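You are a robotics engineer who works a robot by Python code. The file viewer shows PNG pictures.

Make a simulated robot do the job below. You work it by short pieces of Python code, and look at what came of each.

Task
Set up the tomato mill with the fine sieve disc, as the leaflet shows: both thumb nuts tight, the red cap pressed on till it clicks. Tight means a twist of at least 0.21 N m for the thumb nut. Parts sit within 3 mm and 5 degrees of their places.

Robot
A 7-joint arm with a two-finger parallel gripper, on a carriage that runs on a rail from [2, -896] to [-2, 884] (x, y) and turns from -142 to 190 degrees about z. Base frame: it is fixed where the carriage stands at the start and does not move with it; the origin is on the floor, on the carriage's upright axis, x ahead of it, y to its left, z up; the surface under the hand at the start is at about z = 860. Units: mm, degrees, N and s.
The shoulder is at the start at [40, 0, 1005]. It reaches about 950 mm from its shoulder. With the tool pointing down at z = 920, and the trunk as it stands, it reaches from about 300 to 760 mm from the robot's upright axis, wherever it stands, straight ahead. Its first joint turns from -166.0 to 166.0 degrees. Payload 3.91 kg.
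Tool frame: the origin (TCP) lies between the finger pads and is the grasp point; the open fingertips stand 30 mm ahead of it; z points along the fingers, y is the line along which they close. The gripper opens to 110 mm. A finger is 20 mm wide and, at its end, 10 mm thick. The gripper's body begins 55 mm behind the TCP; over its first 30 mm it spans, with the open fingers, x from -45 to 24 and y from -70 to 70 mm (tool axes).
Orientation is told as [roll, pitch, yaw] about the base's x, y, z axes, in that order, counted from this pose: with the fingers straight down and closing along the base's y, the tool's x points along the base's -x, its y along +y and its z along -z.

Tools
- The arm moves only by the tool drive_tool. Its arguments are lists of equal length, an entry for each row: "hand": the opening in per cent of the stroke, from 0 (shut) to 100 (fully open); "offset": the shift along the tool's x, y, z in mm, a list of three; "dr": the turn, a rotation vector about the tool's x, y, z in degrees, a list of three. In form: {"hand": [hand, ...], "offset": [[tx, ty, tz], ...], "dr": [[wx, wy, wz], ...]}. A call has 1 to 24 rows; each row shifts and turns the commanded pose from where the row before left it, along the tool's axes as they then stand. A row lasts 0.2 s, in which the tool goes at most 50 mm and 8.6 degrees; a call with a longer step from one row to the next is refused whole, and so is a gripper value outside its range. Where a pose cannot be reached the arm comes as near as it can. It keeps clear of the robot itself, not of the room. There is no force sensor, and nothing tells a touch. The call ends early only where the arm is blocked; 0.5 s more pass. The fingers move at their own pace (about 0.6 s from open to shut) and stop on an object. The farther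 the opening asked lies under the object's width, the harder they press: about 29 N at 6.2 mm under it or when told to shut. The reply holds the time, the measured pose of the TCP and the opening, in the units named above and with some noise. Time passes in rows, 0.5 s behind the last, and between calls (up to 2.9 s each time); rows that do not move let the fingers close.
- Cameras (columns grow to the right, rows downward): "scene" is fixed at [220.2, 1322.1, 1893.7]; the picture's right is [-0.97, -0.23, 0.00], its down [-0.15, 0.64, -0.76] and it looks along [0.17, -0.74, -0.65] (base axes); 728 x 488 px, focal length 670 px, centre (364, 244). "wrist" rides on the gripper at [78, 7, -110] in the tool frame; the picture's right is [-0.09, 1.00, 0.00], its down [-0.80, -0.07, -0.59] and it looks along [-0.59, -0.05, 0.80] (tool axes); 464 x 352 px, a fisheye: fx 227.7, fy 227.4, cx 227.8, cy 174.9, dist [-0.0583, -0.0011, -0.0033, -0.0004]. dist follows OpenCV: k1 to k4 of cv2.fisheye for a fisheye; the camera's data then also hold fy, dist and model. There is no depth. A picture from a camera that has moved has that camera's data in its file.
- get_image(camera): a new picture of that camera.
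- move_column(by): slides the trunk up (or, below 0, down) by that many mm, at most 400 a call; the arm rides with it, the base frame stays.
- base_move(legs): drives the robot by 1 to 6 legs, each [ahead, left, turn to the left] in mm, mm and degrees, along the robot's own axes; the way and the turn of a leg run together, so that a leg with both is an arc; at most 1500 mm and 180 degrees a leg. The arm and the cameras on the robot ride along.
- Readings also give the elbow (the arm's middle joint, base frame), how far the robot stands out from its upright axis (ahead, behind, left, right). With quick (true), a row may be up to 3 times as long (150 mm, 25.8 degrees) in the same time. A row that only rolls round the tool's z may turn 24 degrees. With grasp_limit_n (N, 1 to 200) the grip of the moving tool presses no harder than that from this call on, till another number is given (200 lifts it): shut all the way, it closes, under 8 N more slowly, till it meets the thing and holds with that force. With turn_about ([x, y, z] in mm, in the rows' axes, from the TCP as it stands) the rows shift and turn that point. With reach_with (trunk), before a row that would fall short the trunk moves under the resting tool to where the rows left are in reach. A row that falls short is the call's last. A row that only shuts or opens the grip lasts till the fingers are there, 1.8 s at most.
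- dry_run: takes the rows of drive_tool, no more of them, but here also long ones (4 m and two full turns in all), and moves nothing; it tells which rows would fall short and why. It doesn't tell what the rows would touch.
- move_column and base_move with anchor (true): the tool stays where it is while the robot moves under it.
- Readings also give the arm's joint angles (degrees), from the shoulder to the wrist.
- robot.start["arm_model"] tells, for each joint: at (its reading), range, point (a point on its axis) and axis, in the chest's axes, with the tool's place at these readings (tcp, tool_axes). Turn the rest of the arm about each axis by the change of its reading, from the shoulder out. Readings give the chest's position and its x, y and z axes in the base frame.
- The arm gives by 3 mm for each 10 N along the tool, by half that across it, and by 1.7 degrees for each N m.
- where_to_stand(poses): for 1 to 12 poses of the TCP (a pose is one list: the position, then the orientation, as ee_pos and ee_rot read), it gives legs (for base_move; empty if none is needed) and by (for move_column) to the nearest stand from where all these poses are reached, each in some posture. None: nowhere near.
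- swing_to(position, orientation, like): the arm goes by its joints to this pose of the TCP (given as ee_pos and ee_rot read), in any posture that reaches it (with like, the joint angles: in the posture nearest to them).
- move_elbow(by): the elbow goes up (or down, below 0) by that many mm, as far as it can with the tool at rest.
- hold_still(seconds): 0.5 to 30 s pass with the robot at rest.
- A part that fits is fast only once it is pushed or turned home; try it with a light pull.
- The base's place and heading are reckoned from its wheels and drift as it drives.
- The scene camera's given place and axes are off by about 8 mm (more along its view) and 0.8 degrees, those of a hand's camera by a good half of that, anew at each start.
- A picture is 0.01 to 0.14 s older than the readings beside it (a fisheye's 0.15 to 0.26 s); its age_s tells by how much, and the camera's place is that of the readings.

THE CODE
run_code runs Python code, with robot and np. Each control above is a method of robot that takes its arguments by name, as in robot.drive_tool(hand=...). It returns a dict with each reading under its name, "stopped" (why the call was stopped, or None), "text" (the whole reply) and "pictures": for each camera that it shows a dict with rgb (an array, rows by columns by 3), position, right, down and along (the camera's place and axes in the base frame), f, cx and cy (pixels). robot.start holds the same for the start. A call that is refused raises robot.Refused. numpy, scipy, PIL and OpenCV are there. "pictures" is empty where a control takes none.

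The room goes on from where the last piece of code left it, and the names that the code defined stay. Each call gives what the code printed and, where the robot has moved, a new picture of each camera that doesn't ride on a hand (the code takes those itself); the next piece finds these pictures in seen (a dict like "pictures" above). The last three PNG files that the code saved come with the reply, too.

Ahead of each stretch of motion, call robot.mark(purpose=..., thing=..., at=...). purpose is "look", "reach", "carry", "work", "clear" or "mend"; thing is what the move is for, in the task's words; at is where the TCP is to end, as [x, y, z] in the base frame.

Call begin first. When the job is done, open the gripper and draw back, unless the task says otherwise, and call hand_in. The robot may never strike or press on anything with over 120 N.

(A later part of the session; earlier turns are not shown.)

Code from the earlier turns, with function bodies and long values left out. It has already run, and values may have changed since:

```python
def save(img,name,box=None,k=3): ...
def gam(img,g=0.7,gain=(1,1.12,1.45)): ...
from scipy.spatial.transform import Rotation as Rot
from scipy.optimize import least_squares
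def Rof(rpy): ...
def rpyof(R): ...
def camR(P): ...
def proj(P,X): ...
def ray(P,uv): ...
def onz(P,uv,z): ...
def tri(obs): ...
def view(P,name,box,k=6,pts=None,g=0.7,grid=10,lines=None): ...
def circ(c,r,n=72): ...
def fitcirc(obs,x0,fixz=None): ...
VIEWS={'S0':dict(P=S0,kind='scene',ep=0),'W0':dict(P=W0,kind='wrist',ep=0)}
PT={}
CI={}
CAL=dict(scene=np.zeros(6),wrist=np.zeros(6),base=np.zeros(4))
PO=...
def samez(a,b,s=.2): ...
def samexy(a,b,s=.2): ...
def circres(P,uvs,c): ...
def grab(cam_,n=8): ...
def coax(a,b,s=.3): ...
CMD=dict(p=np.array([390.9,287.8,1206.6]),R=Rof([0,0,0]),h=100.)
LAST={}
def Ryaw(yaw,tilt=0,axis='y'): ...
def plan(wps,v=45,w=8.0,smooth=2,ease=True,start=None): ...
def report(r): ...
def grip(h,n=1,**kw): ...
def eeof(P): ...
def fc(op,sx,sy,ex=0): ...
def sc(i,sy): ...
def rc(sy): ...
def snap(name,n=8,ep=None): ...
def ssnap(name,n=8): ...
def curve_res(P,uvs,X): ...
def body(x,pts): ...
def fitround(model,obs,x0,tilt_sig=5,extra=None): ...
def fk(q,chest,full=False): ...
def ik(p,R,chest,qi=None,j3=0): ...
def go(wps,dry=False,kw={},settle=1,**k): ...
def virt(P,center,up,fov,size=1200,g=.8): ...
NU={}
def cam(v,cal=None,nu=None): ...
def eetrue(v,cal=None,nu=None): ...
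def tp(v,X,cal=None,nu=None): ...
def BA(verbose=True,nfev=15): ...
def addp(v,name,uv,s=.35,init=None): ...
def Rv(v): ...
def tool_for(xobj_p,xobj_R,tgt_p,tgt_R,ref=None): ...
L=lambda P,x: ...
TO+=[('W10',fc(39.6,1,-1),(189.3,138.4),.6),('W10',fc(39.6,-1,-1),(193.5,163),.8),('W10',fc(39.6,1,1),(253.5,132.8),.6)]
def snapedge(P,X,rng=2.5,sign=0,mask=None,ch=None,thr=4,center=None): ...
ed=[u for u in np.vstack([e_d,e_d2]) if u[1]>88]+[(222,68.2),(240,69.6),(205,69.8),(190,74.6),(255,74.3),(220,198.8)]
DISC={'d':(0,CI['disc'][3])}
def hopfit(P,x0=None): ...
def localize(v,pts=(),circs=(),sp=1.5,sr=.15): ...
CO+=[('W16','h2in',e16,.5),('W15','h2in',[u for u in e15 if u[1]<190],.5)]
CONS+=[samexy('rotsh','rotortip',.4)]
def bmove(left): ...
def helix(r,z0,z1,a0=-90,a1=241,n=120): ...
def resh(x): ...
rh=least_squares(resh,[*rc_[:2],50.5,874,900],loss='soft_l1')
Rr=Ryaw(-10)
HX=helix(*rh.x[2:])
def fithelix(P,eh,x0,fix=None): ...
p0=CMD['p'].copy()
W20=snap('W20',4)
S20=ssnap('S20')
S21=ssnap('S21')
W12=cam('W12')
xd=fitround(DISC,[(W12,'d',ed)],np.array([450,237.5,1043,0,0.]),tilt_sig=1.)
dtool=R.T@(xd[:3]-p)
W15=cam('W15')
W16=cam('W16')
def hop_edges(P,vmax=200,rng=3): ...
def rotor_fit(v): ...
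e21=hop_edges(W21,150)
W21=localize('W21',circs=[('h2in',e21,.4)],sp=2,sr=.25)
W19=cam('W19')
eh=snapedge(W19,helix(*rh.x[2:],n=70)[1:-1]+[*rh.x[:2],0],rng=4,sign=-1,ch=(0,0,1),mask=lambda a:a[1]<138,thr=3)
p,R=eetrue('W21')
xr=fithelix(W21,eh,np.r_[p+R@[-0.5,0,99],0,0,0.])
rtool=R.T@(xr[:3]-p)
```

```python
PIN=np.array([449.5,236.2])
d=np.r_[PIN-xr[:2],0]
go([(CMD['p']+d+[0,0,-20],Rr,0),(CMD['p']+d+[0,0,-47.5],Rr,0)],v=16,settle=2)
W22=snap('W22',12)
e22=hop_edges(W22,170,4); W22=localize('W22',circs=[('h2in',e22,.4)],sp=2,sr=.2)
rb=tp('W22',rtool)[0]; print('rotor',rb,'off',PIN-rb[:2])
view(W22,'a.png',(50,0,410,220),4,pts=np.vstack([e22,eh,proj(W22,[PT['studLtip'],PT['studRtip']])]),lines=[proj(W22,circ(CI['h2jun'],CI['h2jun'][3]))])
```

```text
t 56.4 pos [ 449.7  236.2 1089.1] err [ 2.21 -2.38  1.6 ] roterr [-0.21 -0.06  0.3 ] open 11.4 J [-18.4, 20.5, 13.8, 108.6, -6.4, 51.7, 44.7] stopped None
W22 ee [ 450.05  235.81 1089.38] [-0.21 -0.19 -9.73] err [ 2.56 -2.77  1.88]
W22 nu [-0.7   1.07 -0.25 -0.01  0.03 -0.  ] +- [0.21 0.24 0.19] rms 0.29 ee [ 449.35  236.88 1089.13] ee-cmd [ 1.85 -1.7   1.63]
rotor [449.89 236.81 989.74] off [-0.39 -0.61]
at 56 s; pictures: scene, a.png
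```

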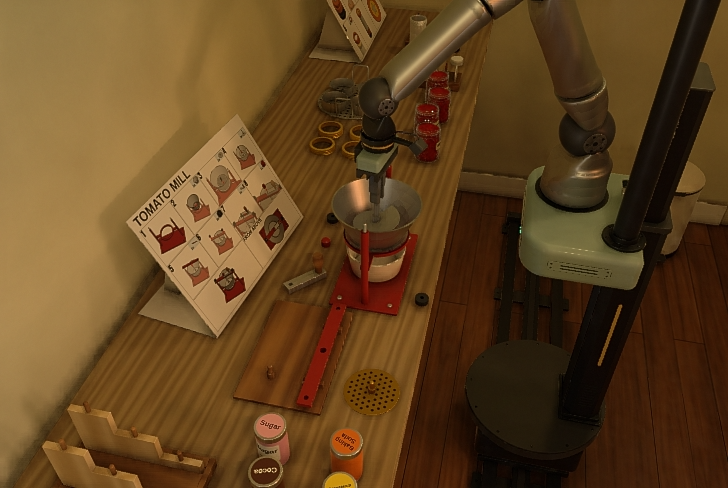

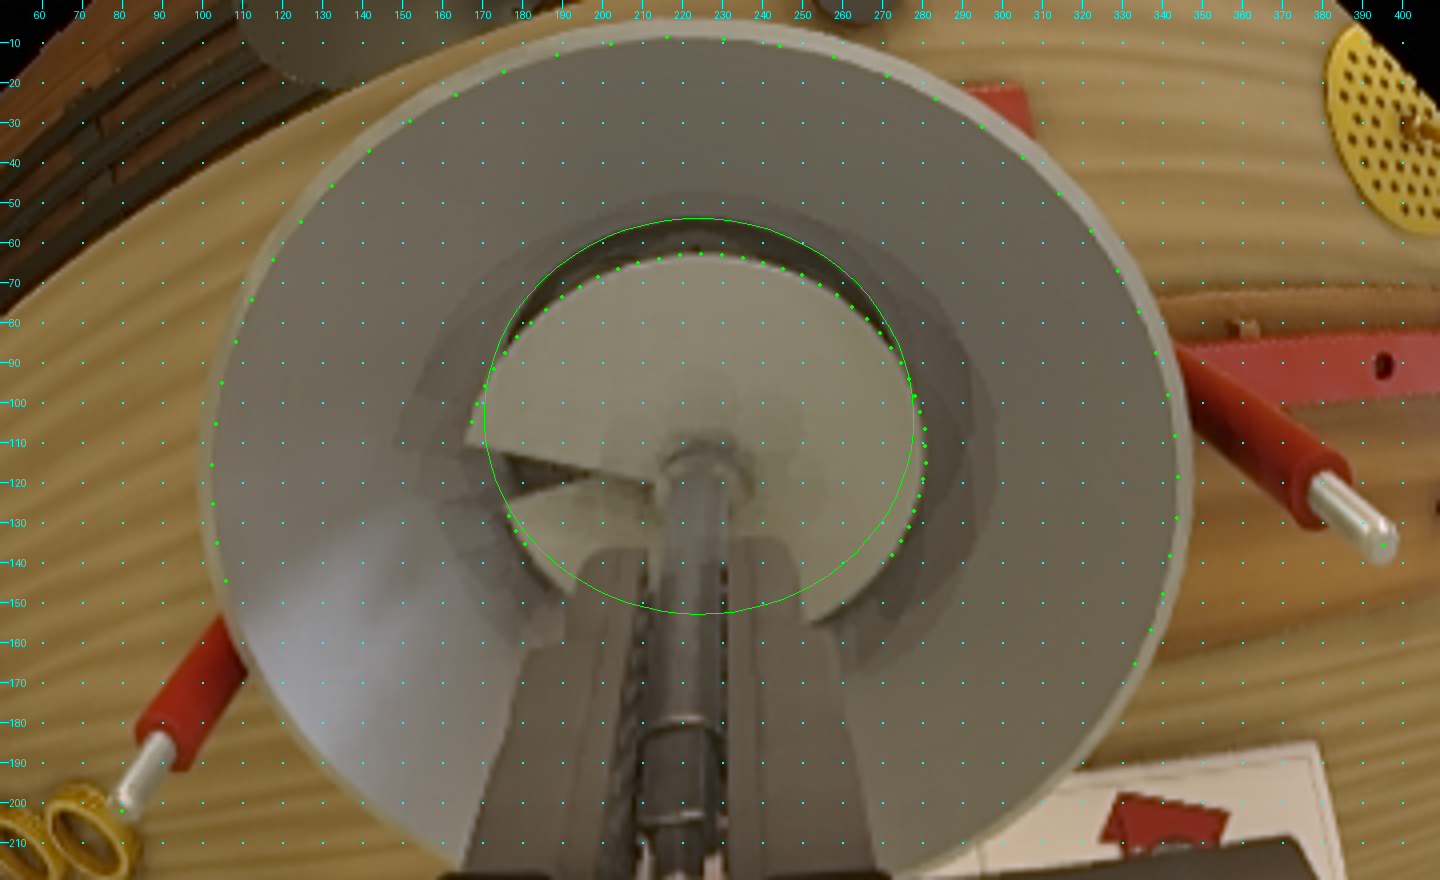

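```python
go([(CMD['p']+[-.3,-.5,-14],Rr,0)],v=5,settle=2)
W23=snap('W23',12)
e=hop_edges(W23,170,4); W23=localize('W23',circs=[('h2in',e,.4)],sp=2,sr=.2)
rb=tp('W23',rtool)[0]; print('rotor',rb,'off',PIN-rb[:2])
view(W23,'a.png',(130,45,320,225),6,pts=eh)
```

```text
t 57.7 pos [ 449.5  236.4 1075.8] err [ 2.31 -1.68  2.3 ] roterr [-0.21 -0.06  0.3 ] open 11.4 J [-18.7, 21.6, 13.6, 109.5, -6.8, 49.7, 45.1] stopped None
W23 ee [ 449.44  235.84 1074.67] [-0.35 -0.09 -9.67] err [ 2.25 -2.24  1.17]
W23 nu [-0.46  0.35  0.42  0.06  0.01 -0.  ] +- [0.17 0.21 0.19] rms 0.32 ee [ 448.99  236.19 1075.1 ] ee-cmd [ 1.79 -1.89  1.6 ]
rotor [449.36 236.01 975.71] off [0.14 0.19]
at 58 s; pictures: scene, a.png
```

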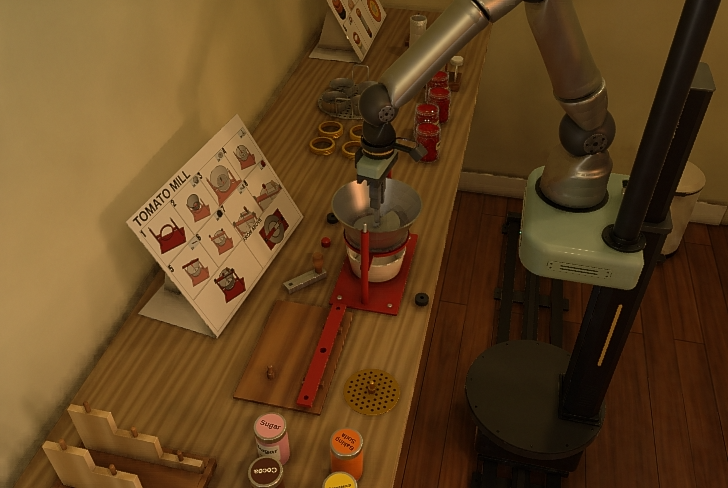

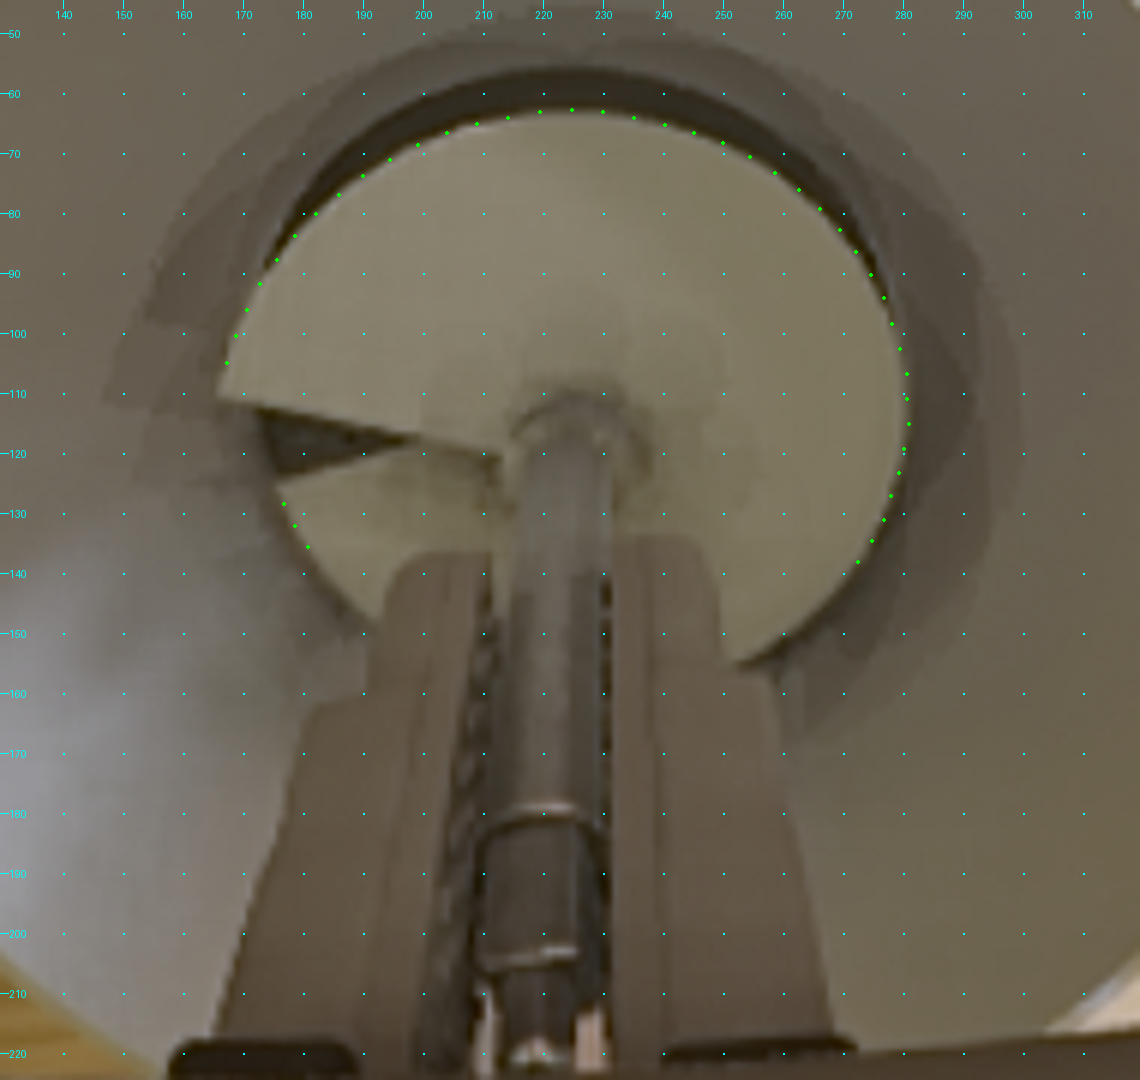

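```python
go([(CMD['p']+[0,0,-11.5],Rr,0)],v=5,settle=2)
W24=snap('W24',12)
e=hop_edges(W24,170,4); W24=localize('W24',circs=[('h2in',e,.4)],sp=2,sr=.2)
rb=tp('W24',rtool)[0]; print('rotor',rb,'off',PIN-rb[:2])
view(W24,'a.png',(130,45,320,225),6,pts=eh)
```

```text
t 59.0 pos [ 450.2  235.8 1066. ] err [ 3.01 -2.28  4.  ] roterr [-0.13 -0.18  0.3 ] open 11.4 J [-18.9, 22.4, 13.4, 110.2, -7.2, 48.0, 45.4] stopped None
W24 ee [ 449.52  236.42 1064.19] [-0.15 -0.2  -9.65] err [ 2.32 -1.66  2.19]
W24 nu [-0.61 -0.39  0.45  0.02 -0.03 -0.  ] +- [0.14 0.18 0.17] rms 0.31 ee [ 448.91  236.03 1064.64] ee-cmd [ 1.72 -2.05  2.64]
rotor [449.58 236.12 965.25] off [-0.08  0.08]
at 59 s; pictures: scene, a.png
```

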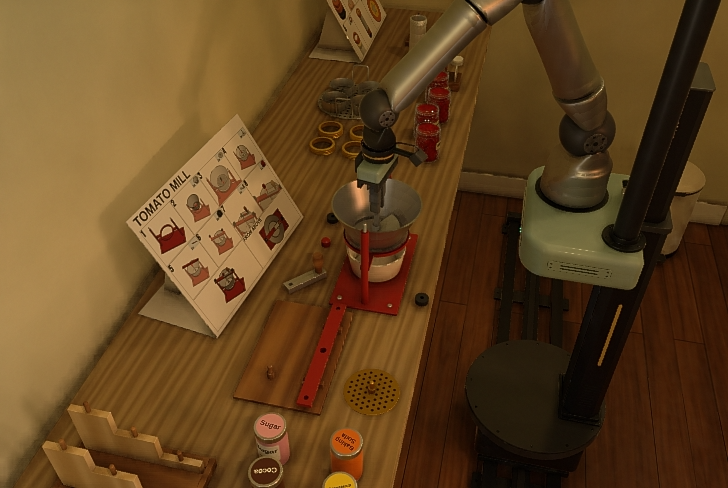

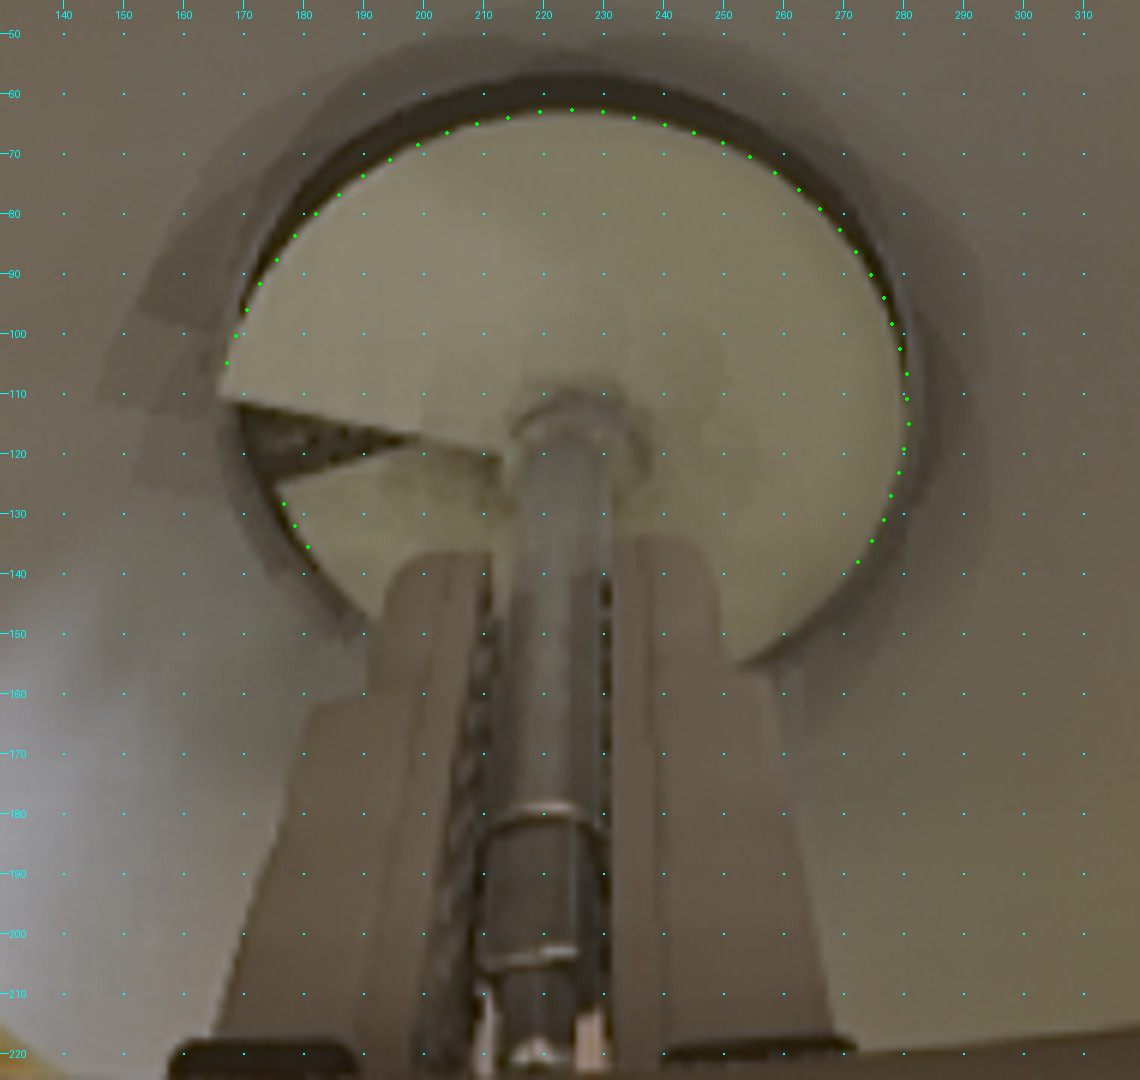

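```python
robot.mark(purpose='clear',thing='rotor',at=[449,236,1150])
grip(30,1)
go([(CMD['p']+[0,0,88],Rr,36)],v=35,settle=1)
W25=snap('W25',12); S25=ssnap('S25')
e25=hop_edges(W25,150,4); W25=localize('W25',circs=[('h2in',e25,.4)],sp=2,sr=.2)
view(W25,'a.png',(160,40,290,190),8,pts=proj(W25,[[*PIN,z] for z in(1074.8,1101.1)]),lines=[proj(W25,HX+[*PIN,89.3])])
view(S25,'b.png',(345,160,410,240),14,pts=proj(S25,[[*PIN,z] for z in(1074.8,1101.1)]))
print(onz(cam('W17'),[(105,60),(113,81.5),(205,19),(209,44)],878))
```

```text
t 59.6 pos [ 448.5  236.  1062.3] err [ 1.31 -2.08  0.3 ] roterr [-0.13 -0.18  0.3 ] open 33.4 J [-18.9, 22.6, 13.3, 110.4, -7.2, 47.7, 45.5] stopped None
t 60.8 pos [ 448.2  237.8 1150.3] err [ 1.01 -0.28  0.3 ] roterr [-0.13 -0.18  0.3 ] open 39.3 J [-18.1, 16.0, 14.2, 104.0, -4.7, 60.4, 43.5] stopped None
W25 ee [ 450.51  238.86 1151.06] [-0.11 -0.25 -9.74] err [3.32 0.78 1.06]
W25 nu [-0.83 -1.7  -2.73 -0.01  0.01 -0.  ] +- [0.39 0.42 0.28] rms 0.37 ee [ 449.68  237.16 1148.33] ee-cmd [ 2.48 -0.92 -1.67]
[[476.13 443.98 878.  ]
 [512.07 443.86 878.  ]
 [477.11 590.03 878.  ]
 [511.49 585.5  878.  ]]
at 61 s; pictures: scene, a.png, b.png
```

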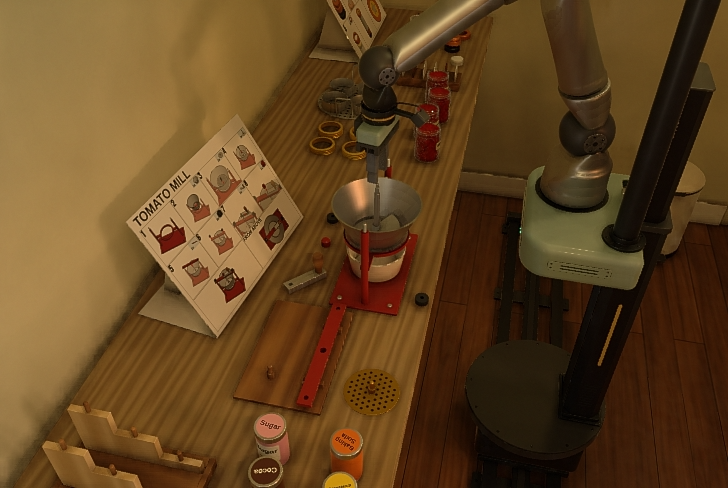

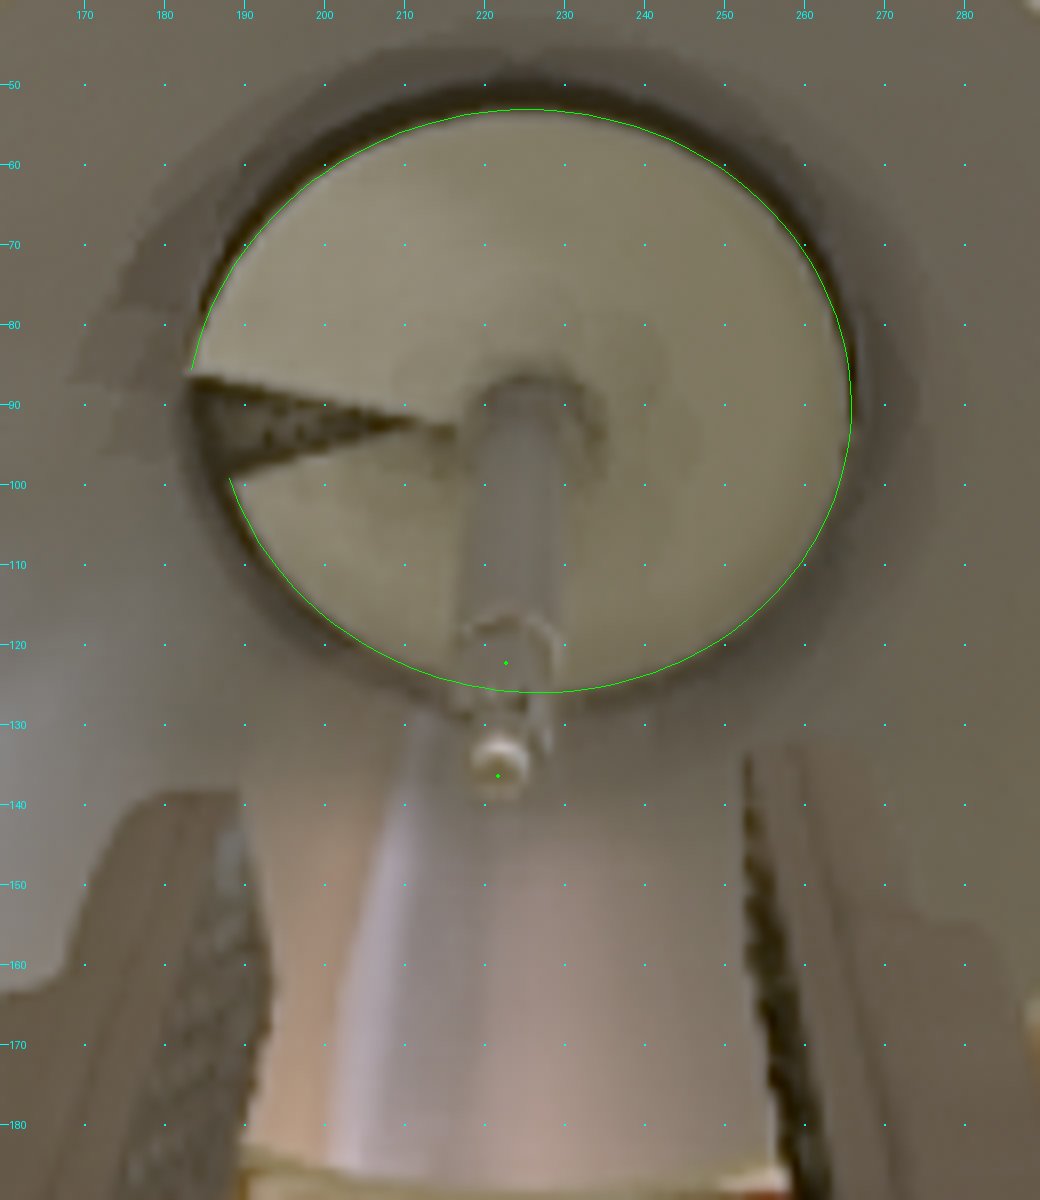

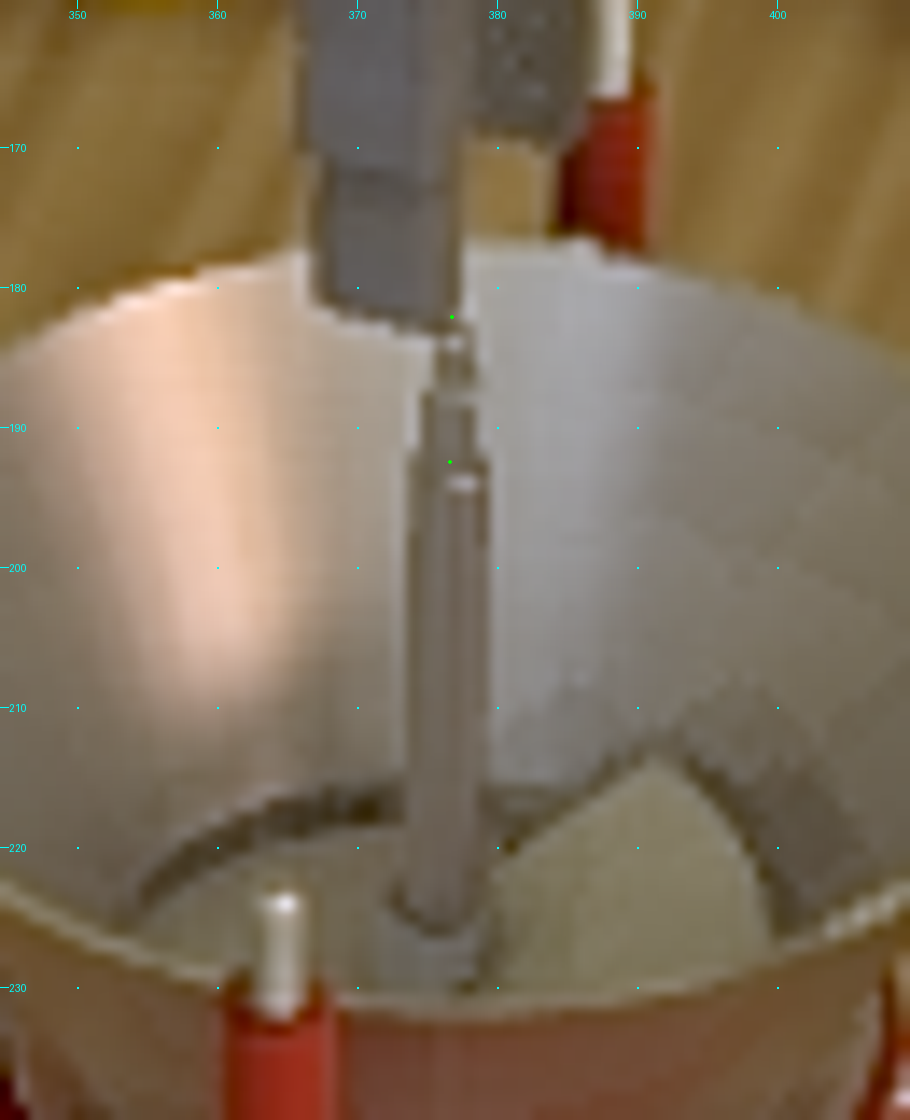

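```python
Rb=Ryaw(90)
robot.mark(purpose='reach',thing='red cross bar',at=[493.6,483,902])
go([([485,440,1150],Ryaw(55),46),([493,483,1080],Ryaw(82),46),([493,483,960.],Rb,46)],v=40,settle=2)
W26=snap('W26',12)
view(W26,'a.png',(0,0,464,240),3,grid=20,pts=proj(W26,[PT[k] for k in PT if not k.startswith('t_')]))
view(W26,'b.png',(185,20,265,170),8)
```

```text
t 64.5 pos [492.  480.8 961.6] err [-1.  -2.2  1.6] roterr [-0.6 -0.   0.2] open 50.5 J [-31.3, 59.2, 30.0, 67.0, -29.6, 61.5, -27.3] stopped None
W26 ee [493.15 481.75 960.81] [-0.09  0.45 90.1 ] err [ 0.15 -1.25  0.81]
at 65 s; pictures: scene, a.png, b.png
```

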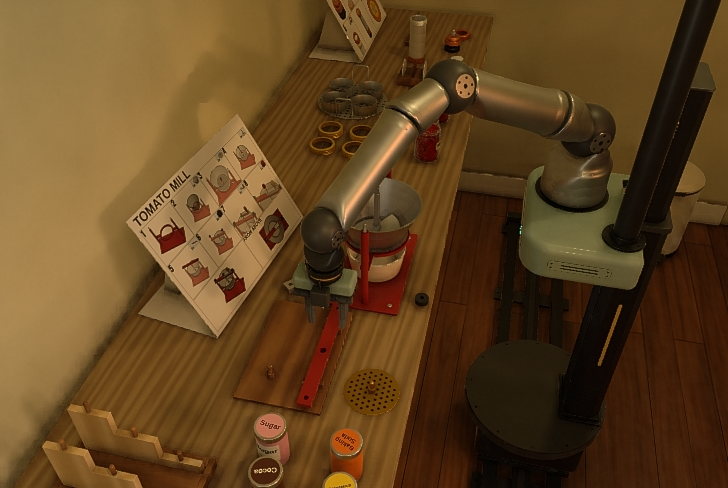

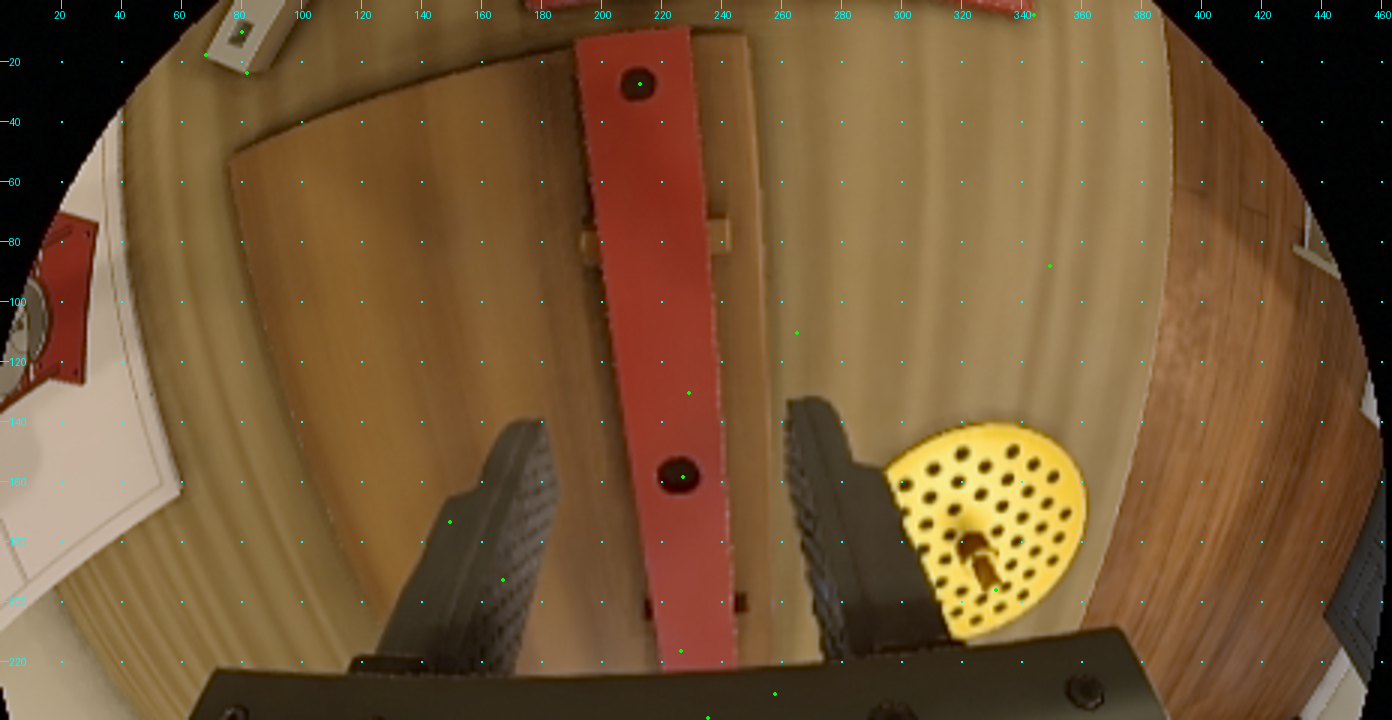

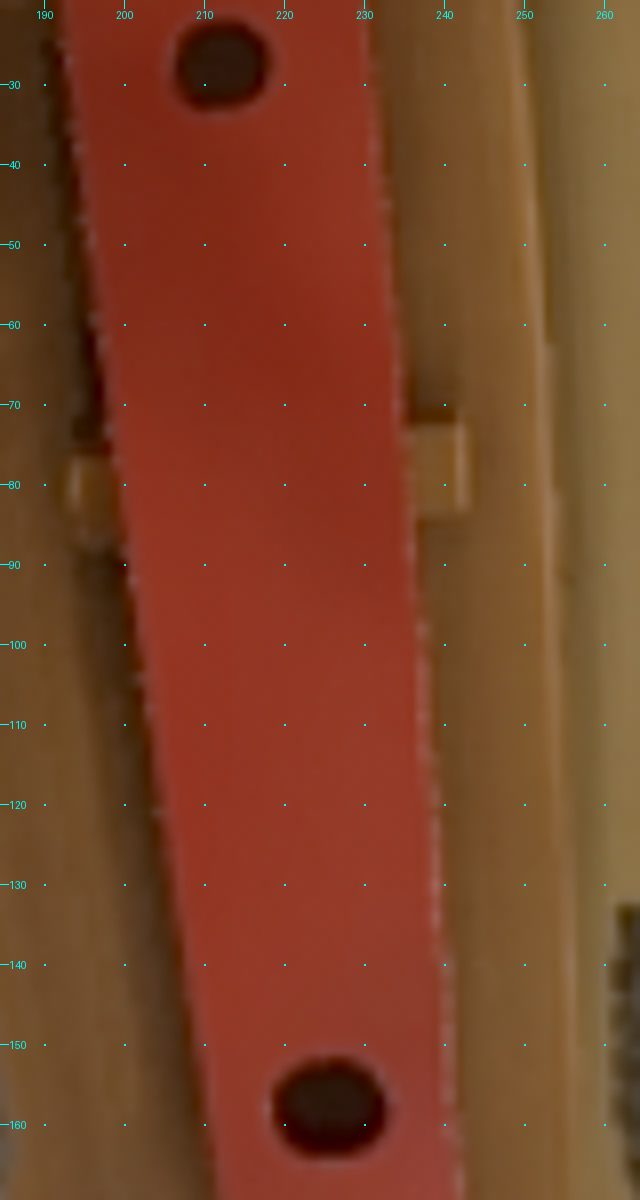

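```python
print(LAST['elbow'])
chest=np.array(LAST['chest position'])
q,_=ik(np.array([493.6,483,902]),Rb,chest,qi=np.array(LAST['joint angles']),j3=30); _,_,J=fk(q,chest,True); print(q,J[3],J[5])
def segd(a,b,x): t=np.clip((x-a)@(b-a)/((b-a)@(b-a)),0,1); return np.linalg.norm(a+t*(b-a)-x)
print([segd(J[3],J[5],x) for x in(PT['studLtip'],np.r_[PIN,1101])])
view(cam('W22'),'a.png',(365,105,410,150),18)
view(cam('W22'),'b.png',(68,168,108,210),18)
view(W26,'c.png',(55,0,105,35),18)
```

```text
[322.2, 197.4, 1313.7]
[-30.8  64.5  30.   67.  -32.7  56.5 -25.7] [ 337.61  205.19 1279.  ] [ 494.    482.75 1107.  ]
[np.float64(87.76969367287325), np.float64(143.59735242013545)]
at 65 s; pictures: a.png, b.png, c.png
```

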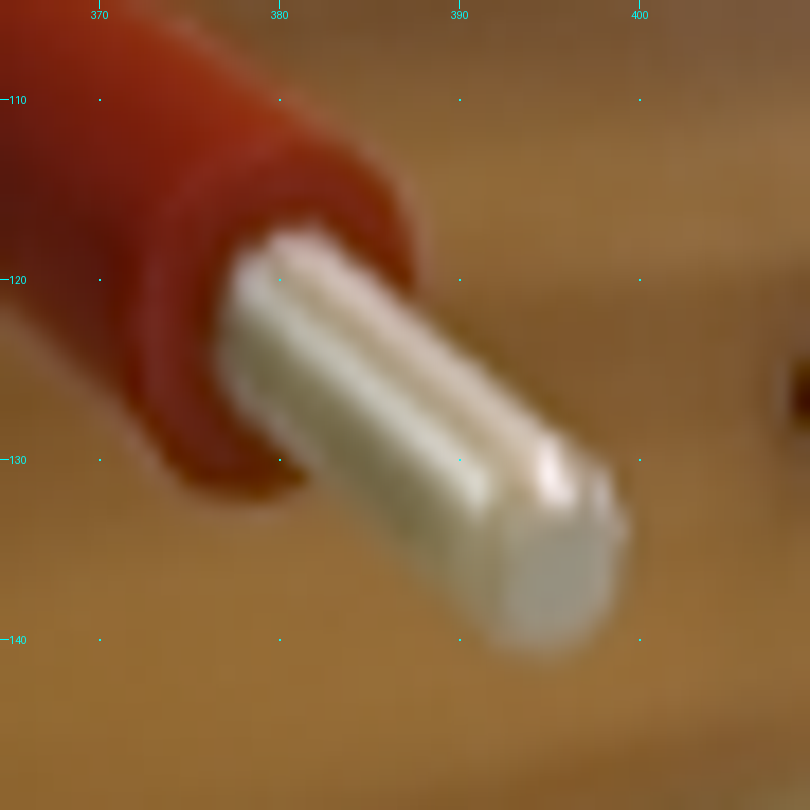

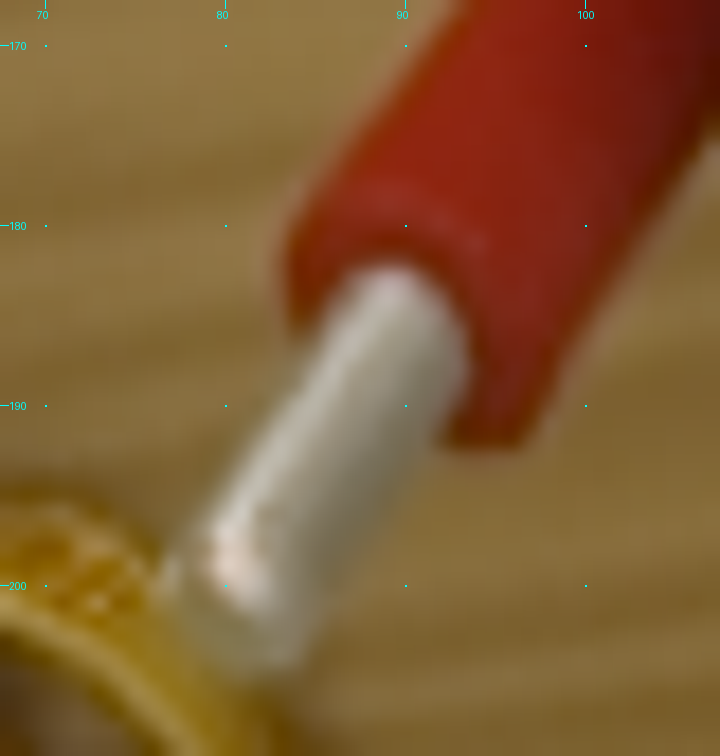

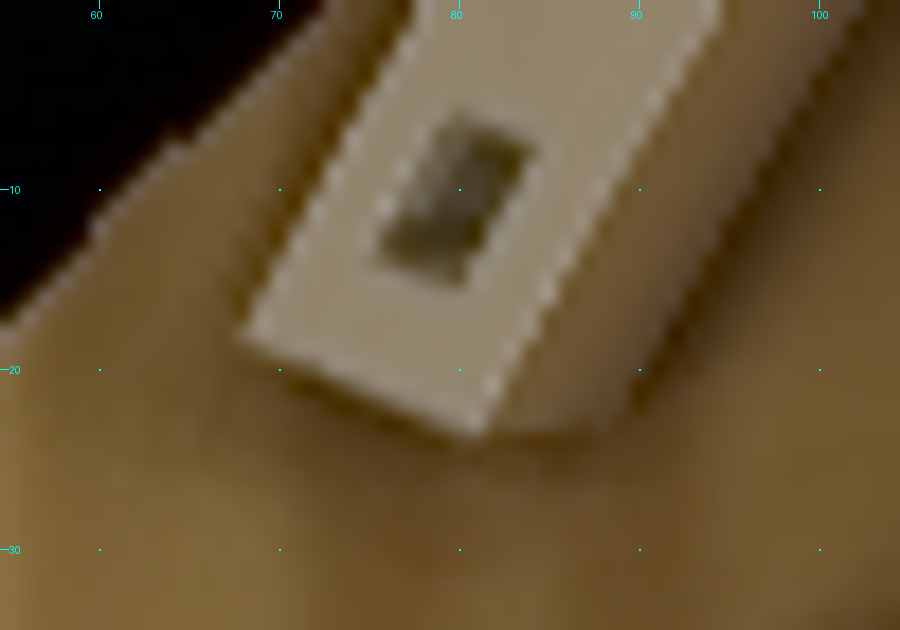

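```python
# one offset per stand of the base: ep 1 -> cal['base'][:4], ep 2 -> cal['base'][4:]
CAL['base']=np.r_[CAL['base'][:4],0,0,0,0]
for v in VIEWS:
    if int(''.join(c for c in v if c.isdigit()))>=21: VIEWS[v]['ep']=2
EP=2
def epo(V,cal,p,R):
    if V['ep']==0: return p,R
    b=cal['base'][4*(V['ep']-1):4*V['ep']]; Rz=Rot.from_euler('z',b[3],degrees=True).as_matrix(); c=np.array([450,230,0.]); return Rz@(p-c)+c+b[:3],Rz@R
def cam(v,cal=None,nu=None):
    cal=cal or CAL; nu=NU if nu is None else nu; V=VIEWS[v]
    P=dict(V['P']); R=camR(P); d=cal[V['kind']]
    p=P['position']+R@d[:3]; R=R@Rv(d[3:])
    if V['kind']=='wrist':
        if v in nu:
            n=nu[v]; Rn=Rv(n[3:]); c=V['ee'][0]; p=Rn@(p-c)+c+n[:3]; R=Rn@R
        p,R=epo(V,cal,p,R)
    P['position']=p; P['right'],P['down'],P['along']=R.T
    return P
def eetrue(v,cal=None,nu=None):
    cal=cal or CAL; nu=NU if nu is None else nu; V=VIEWS[v]; p,R=V['ee']; w=v.replace('S','W')
    if w in nu: p=p+nu[w][:3]; R=Rv(nu[w][3:])@R
    return epo(V,cal,p,R)
def BA(verbose=True,nfev=12):
    pn=list(PT); cn=list(CI); byv={}
    for o in PO: byv.setdefault(o[0],[]).append(o)
    used=set(byv)|{o[0] for o in CO}|{o[0] for o in TO}
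    vn=[v for v in VIEWS if VIEWS[v]['kind']=='wrist' and v in used]
    def unpack(x):
        cal=dict(scene=x[:6],wrist=x[6:12],base=x[12:20]); i=20
        p={n:x[i+3*j:i+3*j+3] for j,n in enumerate(pn)}; i+=3*len(pn)
        c={n:x[i+4*j:i+4*j+4] for j,n in enumerate(cn)}; i+=4*len(cn)
        return cal,p,c,{n:x[i+6*j:i+6*j+6] for j,n in enumerate(vn)}
    cache={}
    def memo(key,vals,f):
        h=np.concatenate([np.ravel(v) for v in vals]).tobytes(); d=cache.setdefault(key,{})
        if h not in d:
            if len(d)>60: d.pop(next(iter(d)))
            d[h]=f()
        else: d[h]=d.pop(h)
        return d[h]
    def res(x,rep=False):
        cal,p,c,nu=unpack(x)
        key={v:[cal[VIEWS[v]['kind']],cal['base'],nu.get(v,[0])] for v in used}
        C={v:memo(('c',v),key[v],lambda:cam(v,cal,nu)) for v in used}
        out=[cal['scene']/[6,6,12,.6,.6,.6],cal['wrist']/[4,4,8,.4,.4,.4],cal['base']/([2,3,.3,.2]*2)]+[nu[v]/[.7,.7,.7,.1,.1,.1] for v in vn]
        for v,os_ in byv.items():
            X=np.array([p[o[1]] for o in os_])
            e=memo(('p',v),key[v]+[X],lambda:proj(C[v],X)-np.array([o[2] for o in os_])); out.append((e/np.array([o[3] for o in os_])[:,None]).ravel())
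            if rep:
                for o,ee in zip(os_,e):
                    if np.abs(ee).max()>2*o[3]: print('  big',v,o[1],ee)
        for i,(v,n,uvs,s) in enumerate(CO):
            out.append(memo(('o',i),key[v]+[c[n]],lambda:circres(C[v],uvs,c[n]))/s)
        for i,(v,f,uv,s) in enumerate(TO):
            out.append(memo(('t',i),key[v]+[f(p),nu.get(v.replace('S','W'),[0])],lambda:proj(C[v],tp(v,f(p),cal,nu))[0]-uv)/s)
        for f in CONS: out.append(np.array(f(p,c)))
        return np.concatenate(out)
    x0=np.concatenate([CAL['scene'],CAL['wrist'],CAL['base']]+[PT[n] for n in pn]+[CI[n] for n in cn]+[NU.get(v,np.zeros(6)) for v in vn])
    r=least_squares(res,x0,loss='soft_l1',f_scale=1.5,x_scale='jac',max_nfev=nfev)
    cal,p,c,nu=unpack(r.x); CAL.update(cal); PT.update(p); CI.update(c); NU.update(nu)
    sd=np.sqrt(np.diag(np.linalg.pinv(r.jac.T@r.jac))); sc_,sp,scc,_=unpack(sd)
    print('rms',np.sqrt(np.mean(r.fun**2))); res(r.x,True)
    for k in cal: print(k,cal[k],'+-',sc_[k])
    for v in vn[-3:]: print('nu',v,nu[v])
    for n in (pn+cn if verbose is True else verbose): print(n,(p|c)[n],'+-',(sp|scc)[n])
addp('W22','studLtip',(395.7,136.8),.4);addp('W22','studLbase',(379.8,122.2),.5);addp('W22','studRtip',(80.7,202),.6);addp('W22','studRbase',(90,185.8),.5)
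CO+=[('W22','h2in',e22,.5),('W25','h2in',e25,.5)]
addp('W25','rtip2',(221.8,136.4),.5,init=[449.5,236.2,1101]);addp('S25','rtip2',(376.8,182.7),.5)
CONS+=[lambda p,c:[(p['rtip2'][2]-p['rotortip'][2]-89.3)/.7]]
addp('W26','barh1',(212.1,27.5),.3);addp('W26','barh2',(225.6,157.8),.3);addp('W26','crankh',(79.7,10.5),.4);addp('W26','crankc1',(67.7,18.3),.5);addp('W26','crankc2',(81.2,23.7),.5);addp('W26','gdisctip',(330,195),.9)
BA(['studLtip','studRtip','studLbase','studRbase','h2in','rtip2','barh1','barh2','barh3','crankh','crankc1','crankc2','nutA','nutB','t_f'])
print(eetrue('W26')[0]-CMD['p'], np.degrees(Rot.from_matrix(eetrue('W26')[1]@CMD['R'].T).as_rotvec()))
```

```text
rms 0.7201693192813925
  big S0 studLtip [ 0.04 -1.48]
scene [ -4.09  -6.33 -10.9   -0.25   0.15  -0.02] +- [2.94 2.7  3.12 0.1  0.12 0.09]
wrist [ 4.3  -2.13 10.    0.26 -0.38 -0.28] +- [0.23 0.56 0.92 0.08 0.08 0.07]
base [-0.13  0.58 -0.1   0.02 -0.83 -0.14 -0.06  0.09] +- [1.05 1.08 0.3  0.12 0.55 0.82 0.28 0.1 ]
nu W22 [-0.09  1.05  0.   -0.01 -0.01  0.03]
nu W25 [-0.13 -1.6  -1.93 -0.04  0.   -0.  ]
nu W26 [ 0.12  0.13  0.71  0.02  0.02 -0.  ]
studLtip [ 448.96  350.61 1086.05] +- [0.47 0.5  1.02]
studRtip [ 449.53  120.8  1085.97] +- [0.53 0.66 1.03]
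studLbase [ 448.85  350.55 1065.08] +- [0.48 0.51 1.05]
studRbase [ 449.47  120.73 1065.13] +- [0.54 0.69 1.05]
h2in [ 449.69  235.09 1048.55   92.26] +- [0.46 0.53 1.13 0.42]
rtip2 [ 449.86  236.02 1100.54] +- [0.76 0.7  1.4 ]
barh1 [493.64 400.8  888.08] +- [0.56 0.58 1.13]
barh2 [493.66 515.69 888.03] +- [0.61 0.66 1.12]
barh3 [493.64 630.6  888.1 ] +- [0.77 0.86 1.13]
crankh [617.22 342.23 874.87] +- [0.71 0.66 1.22]
crankc1 [634.18 343.15 874.83] +- [0.76 0.69 1.23]
crankc2 [616.22 359.21 874.89] +- [0.72 0.67 1.23]
nutA [330.3  318.26 876.47] +- [0.54 0.63 1.22]
nutB [589.13  92.72 876.47] +- [0.84 1.   1.23]
t_f [ 9.67  0.93 29.69] +- [0.18 0.24 0.85]
[-0.96 -1.19  1.45] [-0.43 -0.08  0.18]
at 65 s; pictures: none, as the robot has not moved
```

```python
Rb2=Rv([.4,0,-.15])@Rb
go([([494.6,484,901.],Rb2,38)],v=20,settle=1)
grip(0,1)
W27=snap('W27',12)
view(W27,'a.png',(150,0,300,230),6,pts=proj(W27,[PT['barh1'],PT['barh2']]))
```

```text
t 65.8 pos [494.9 481.9 900.9] err [ 0.3 -2.1 -0.1] roterr [-0.4   0.2   0.25] open 42.4 J [-31.9, 64.4, 28.3, 66.6, -30.8, 56.3, -27.1] stopped None
t 66.4 pos [494.1 481.3 901.4] err [-0.5 -2.7  0.4] roterr [-0.3  -0.2   0.35] open 27.3 J [-32.0, 64.2, 28.2, 66.8, -30.9, 55.9, -26.8] stopped None
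W27 ee [495.74 482.72 900.91] [-0.22 -0.06 90.05] err [ 1.14 -1.28 -0.09]
at 66 s; pictures: scene, a.png
```

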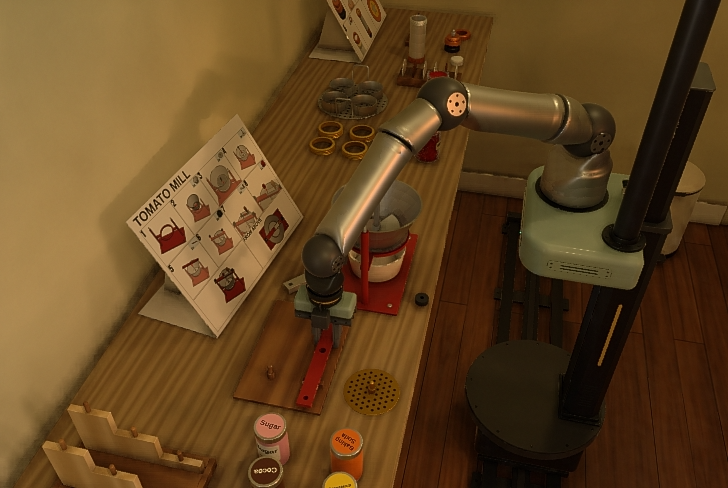

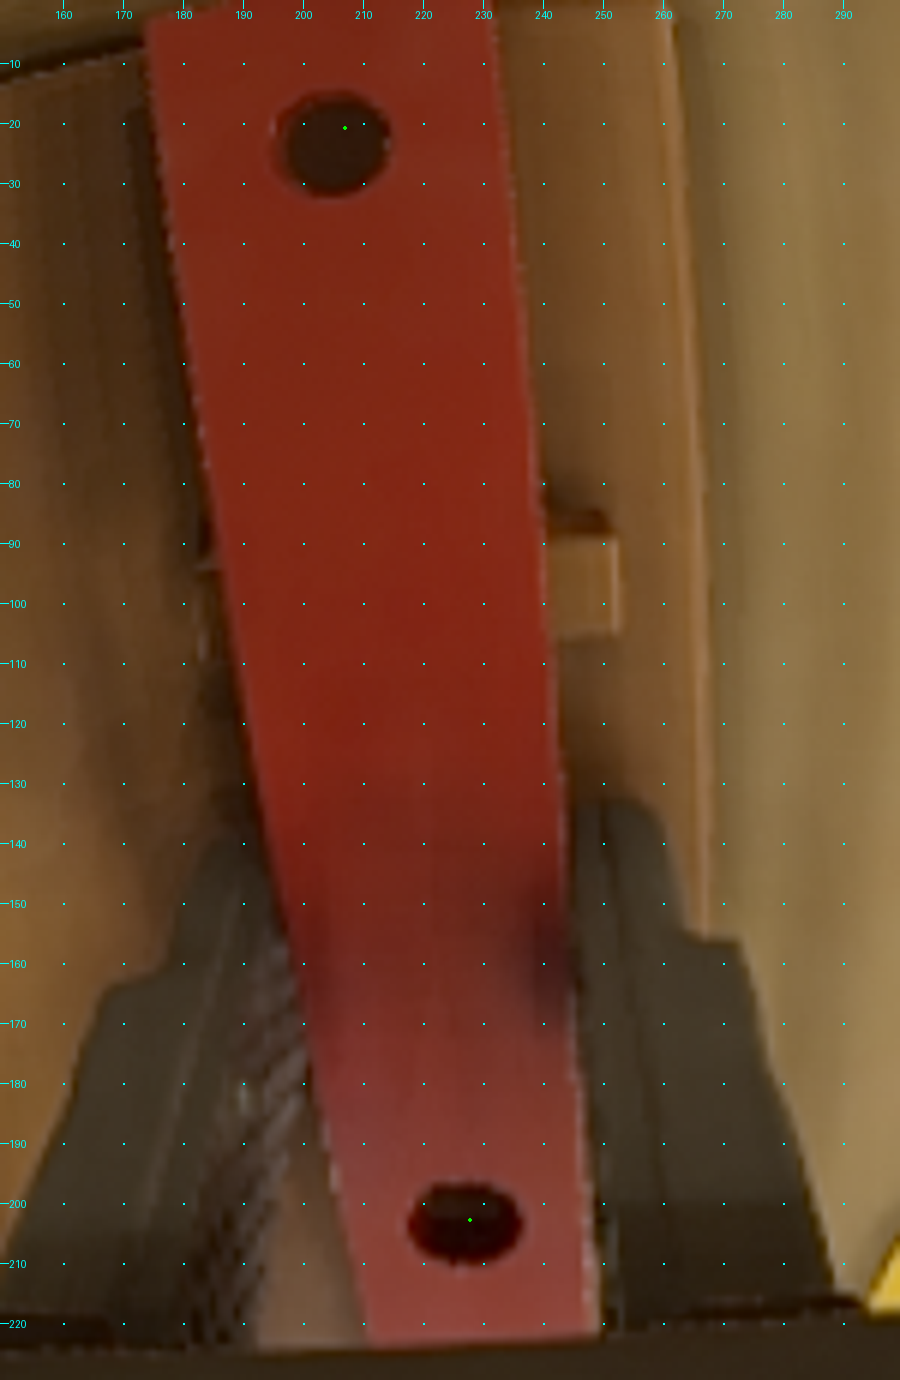

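```python
robot.mark(purpose='carry',thing='red cross bar',at=[449,202,1088])
p0=CMD['p'].copy()
go([(p0+[0,0,150],Rb2,0),([492,470,1160],Rb2,0),([460,260,1165],Rb2,0),([449.5,203,1158],Rb2,0),([449.5,203,1132.],Rb2,0)],v=36,settle=2)
W28=snap('W28',12); S28=ssnap('S28',12)
view(W28,'a.png',(0,0,464,240),3,grid=20,pts=proj(W28,[PT[k] for k in PT if not k.startswith('t_')]),lines=[proj(W28,circ(CI['h2in'],CI['h2in'][3]))])
view(W28,'b.png',(150,0,300,230),6)
view(S28,'c.png',(335,135,420,245),12)
```

```text
t 70.4 pos [ 450.5  200.2 1133.1] err [ 1.  -2.8  1.1] roterr [-0.4  -0.2   0.35] open 27.3 J [5.2, 17.4, 36.7, 108.6, -12.3, 57.7, -53.5] stopped None
W28 ee [ 450.27  200.54 1133.79] [-0.25 -0.12 90.15] err [ 0.77 -2.46  1.79]
at 70 s; pictures: scene, a.png, b.png, c.png
```

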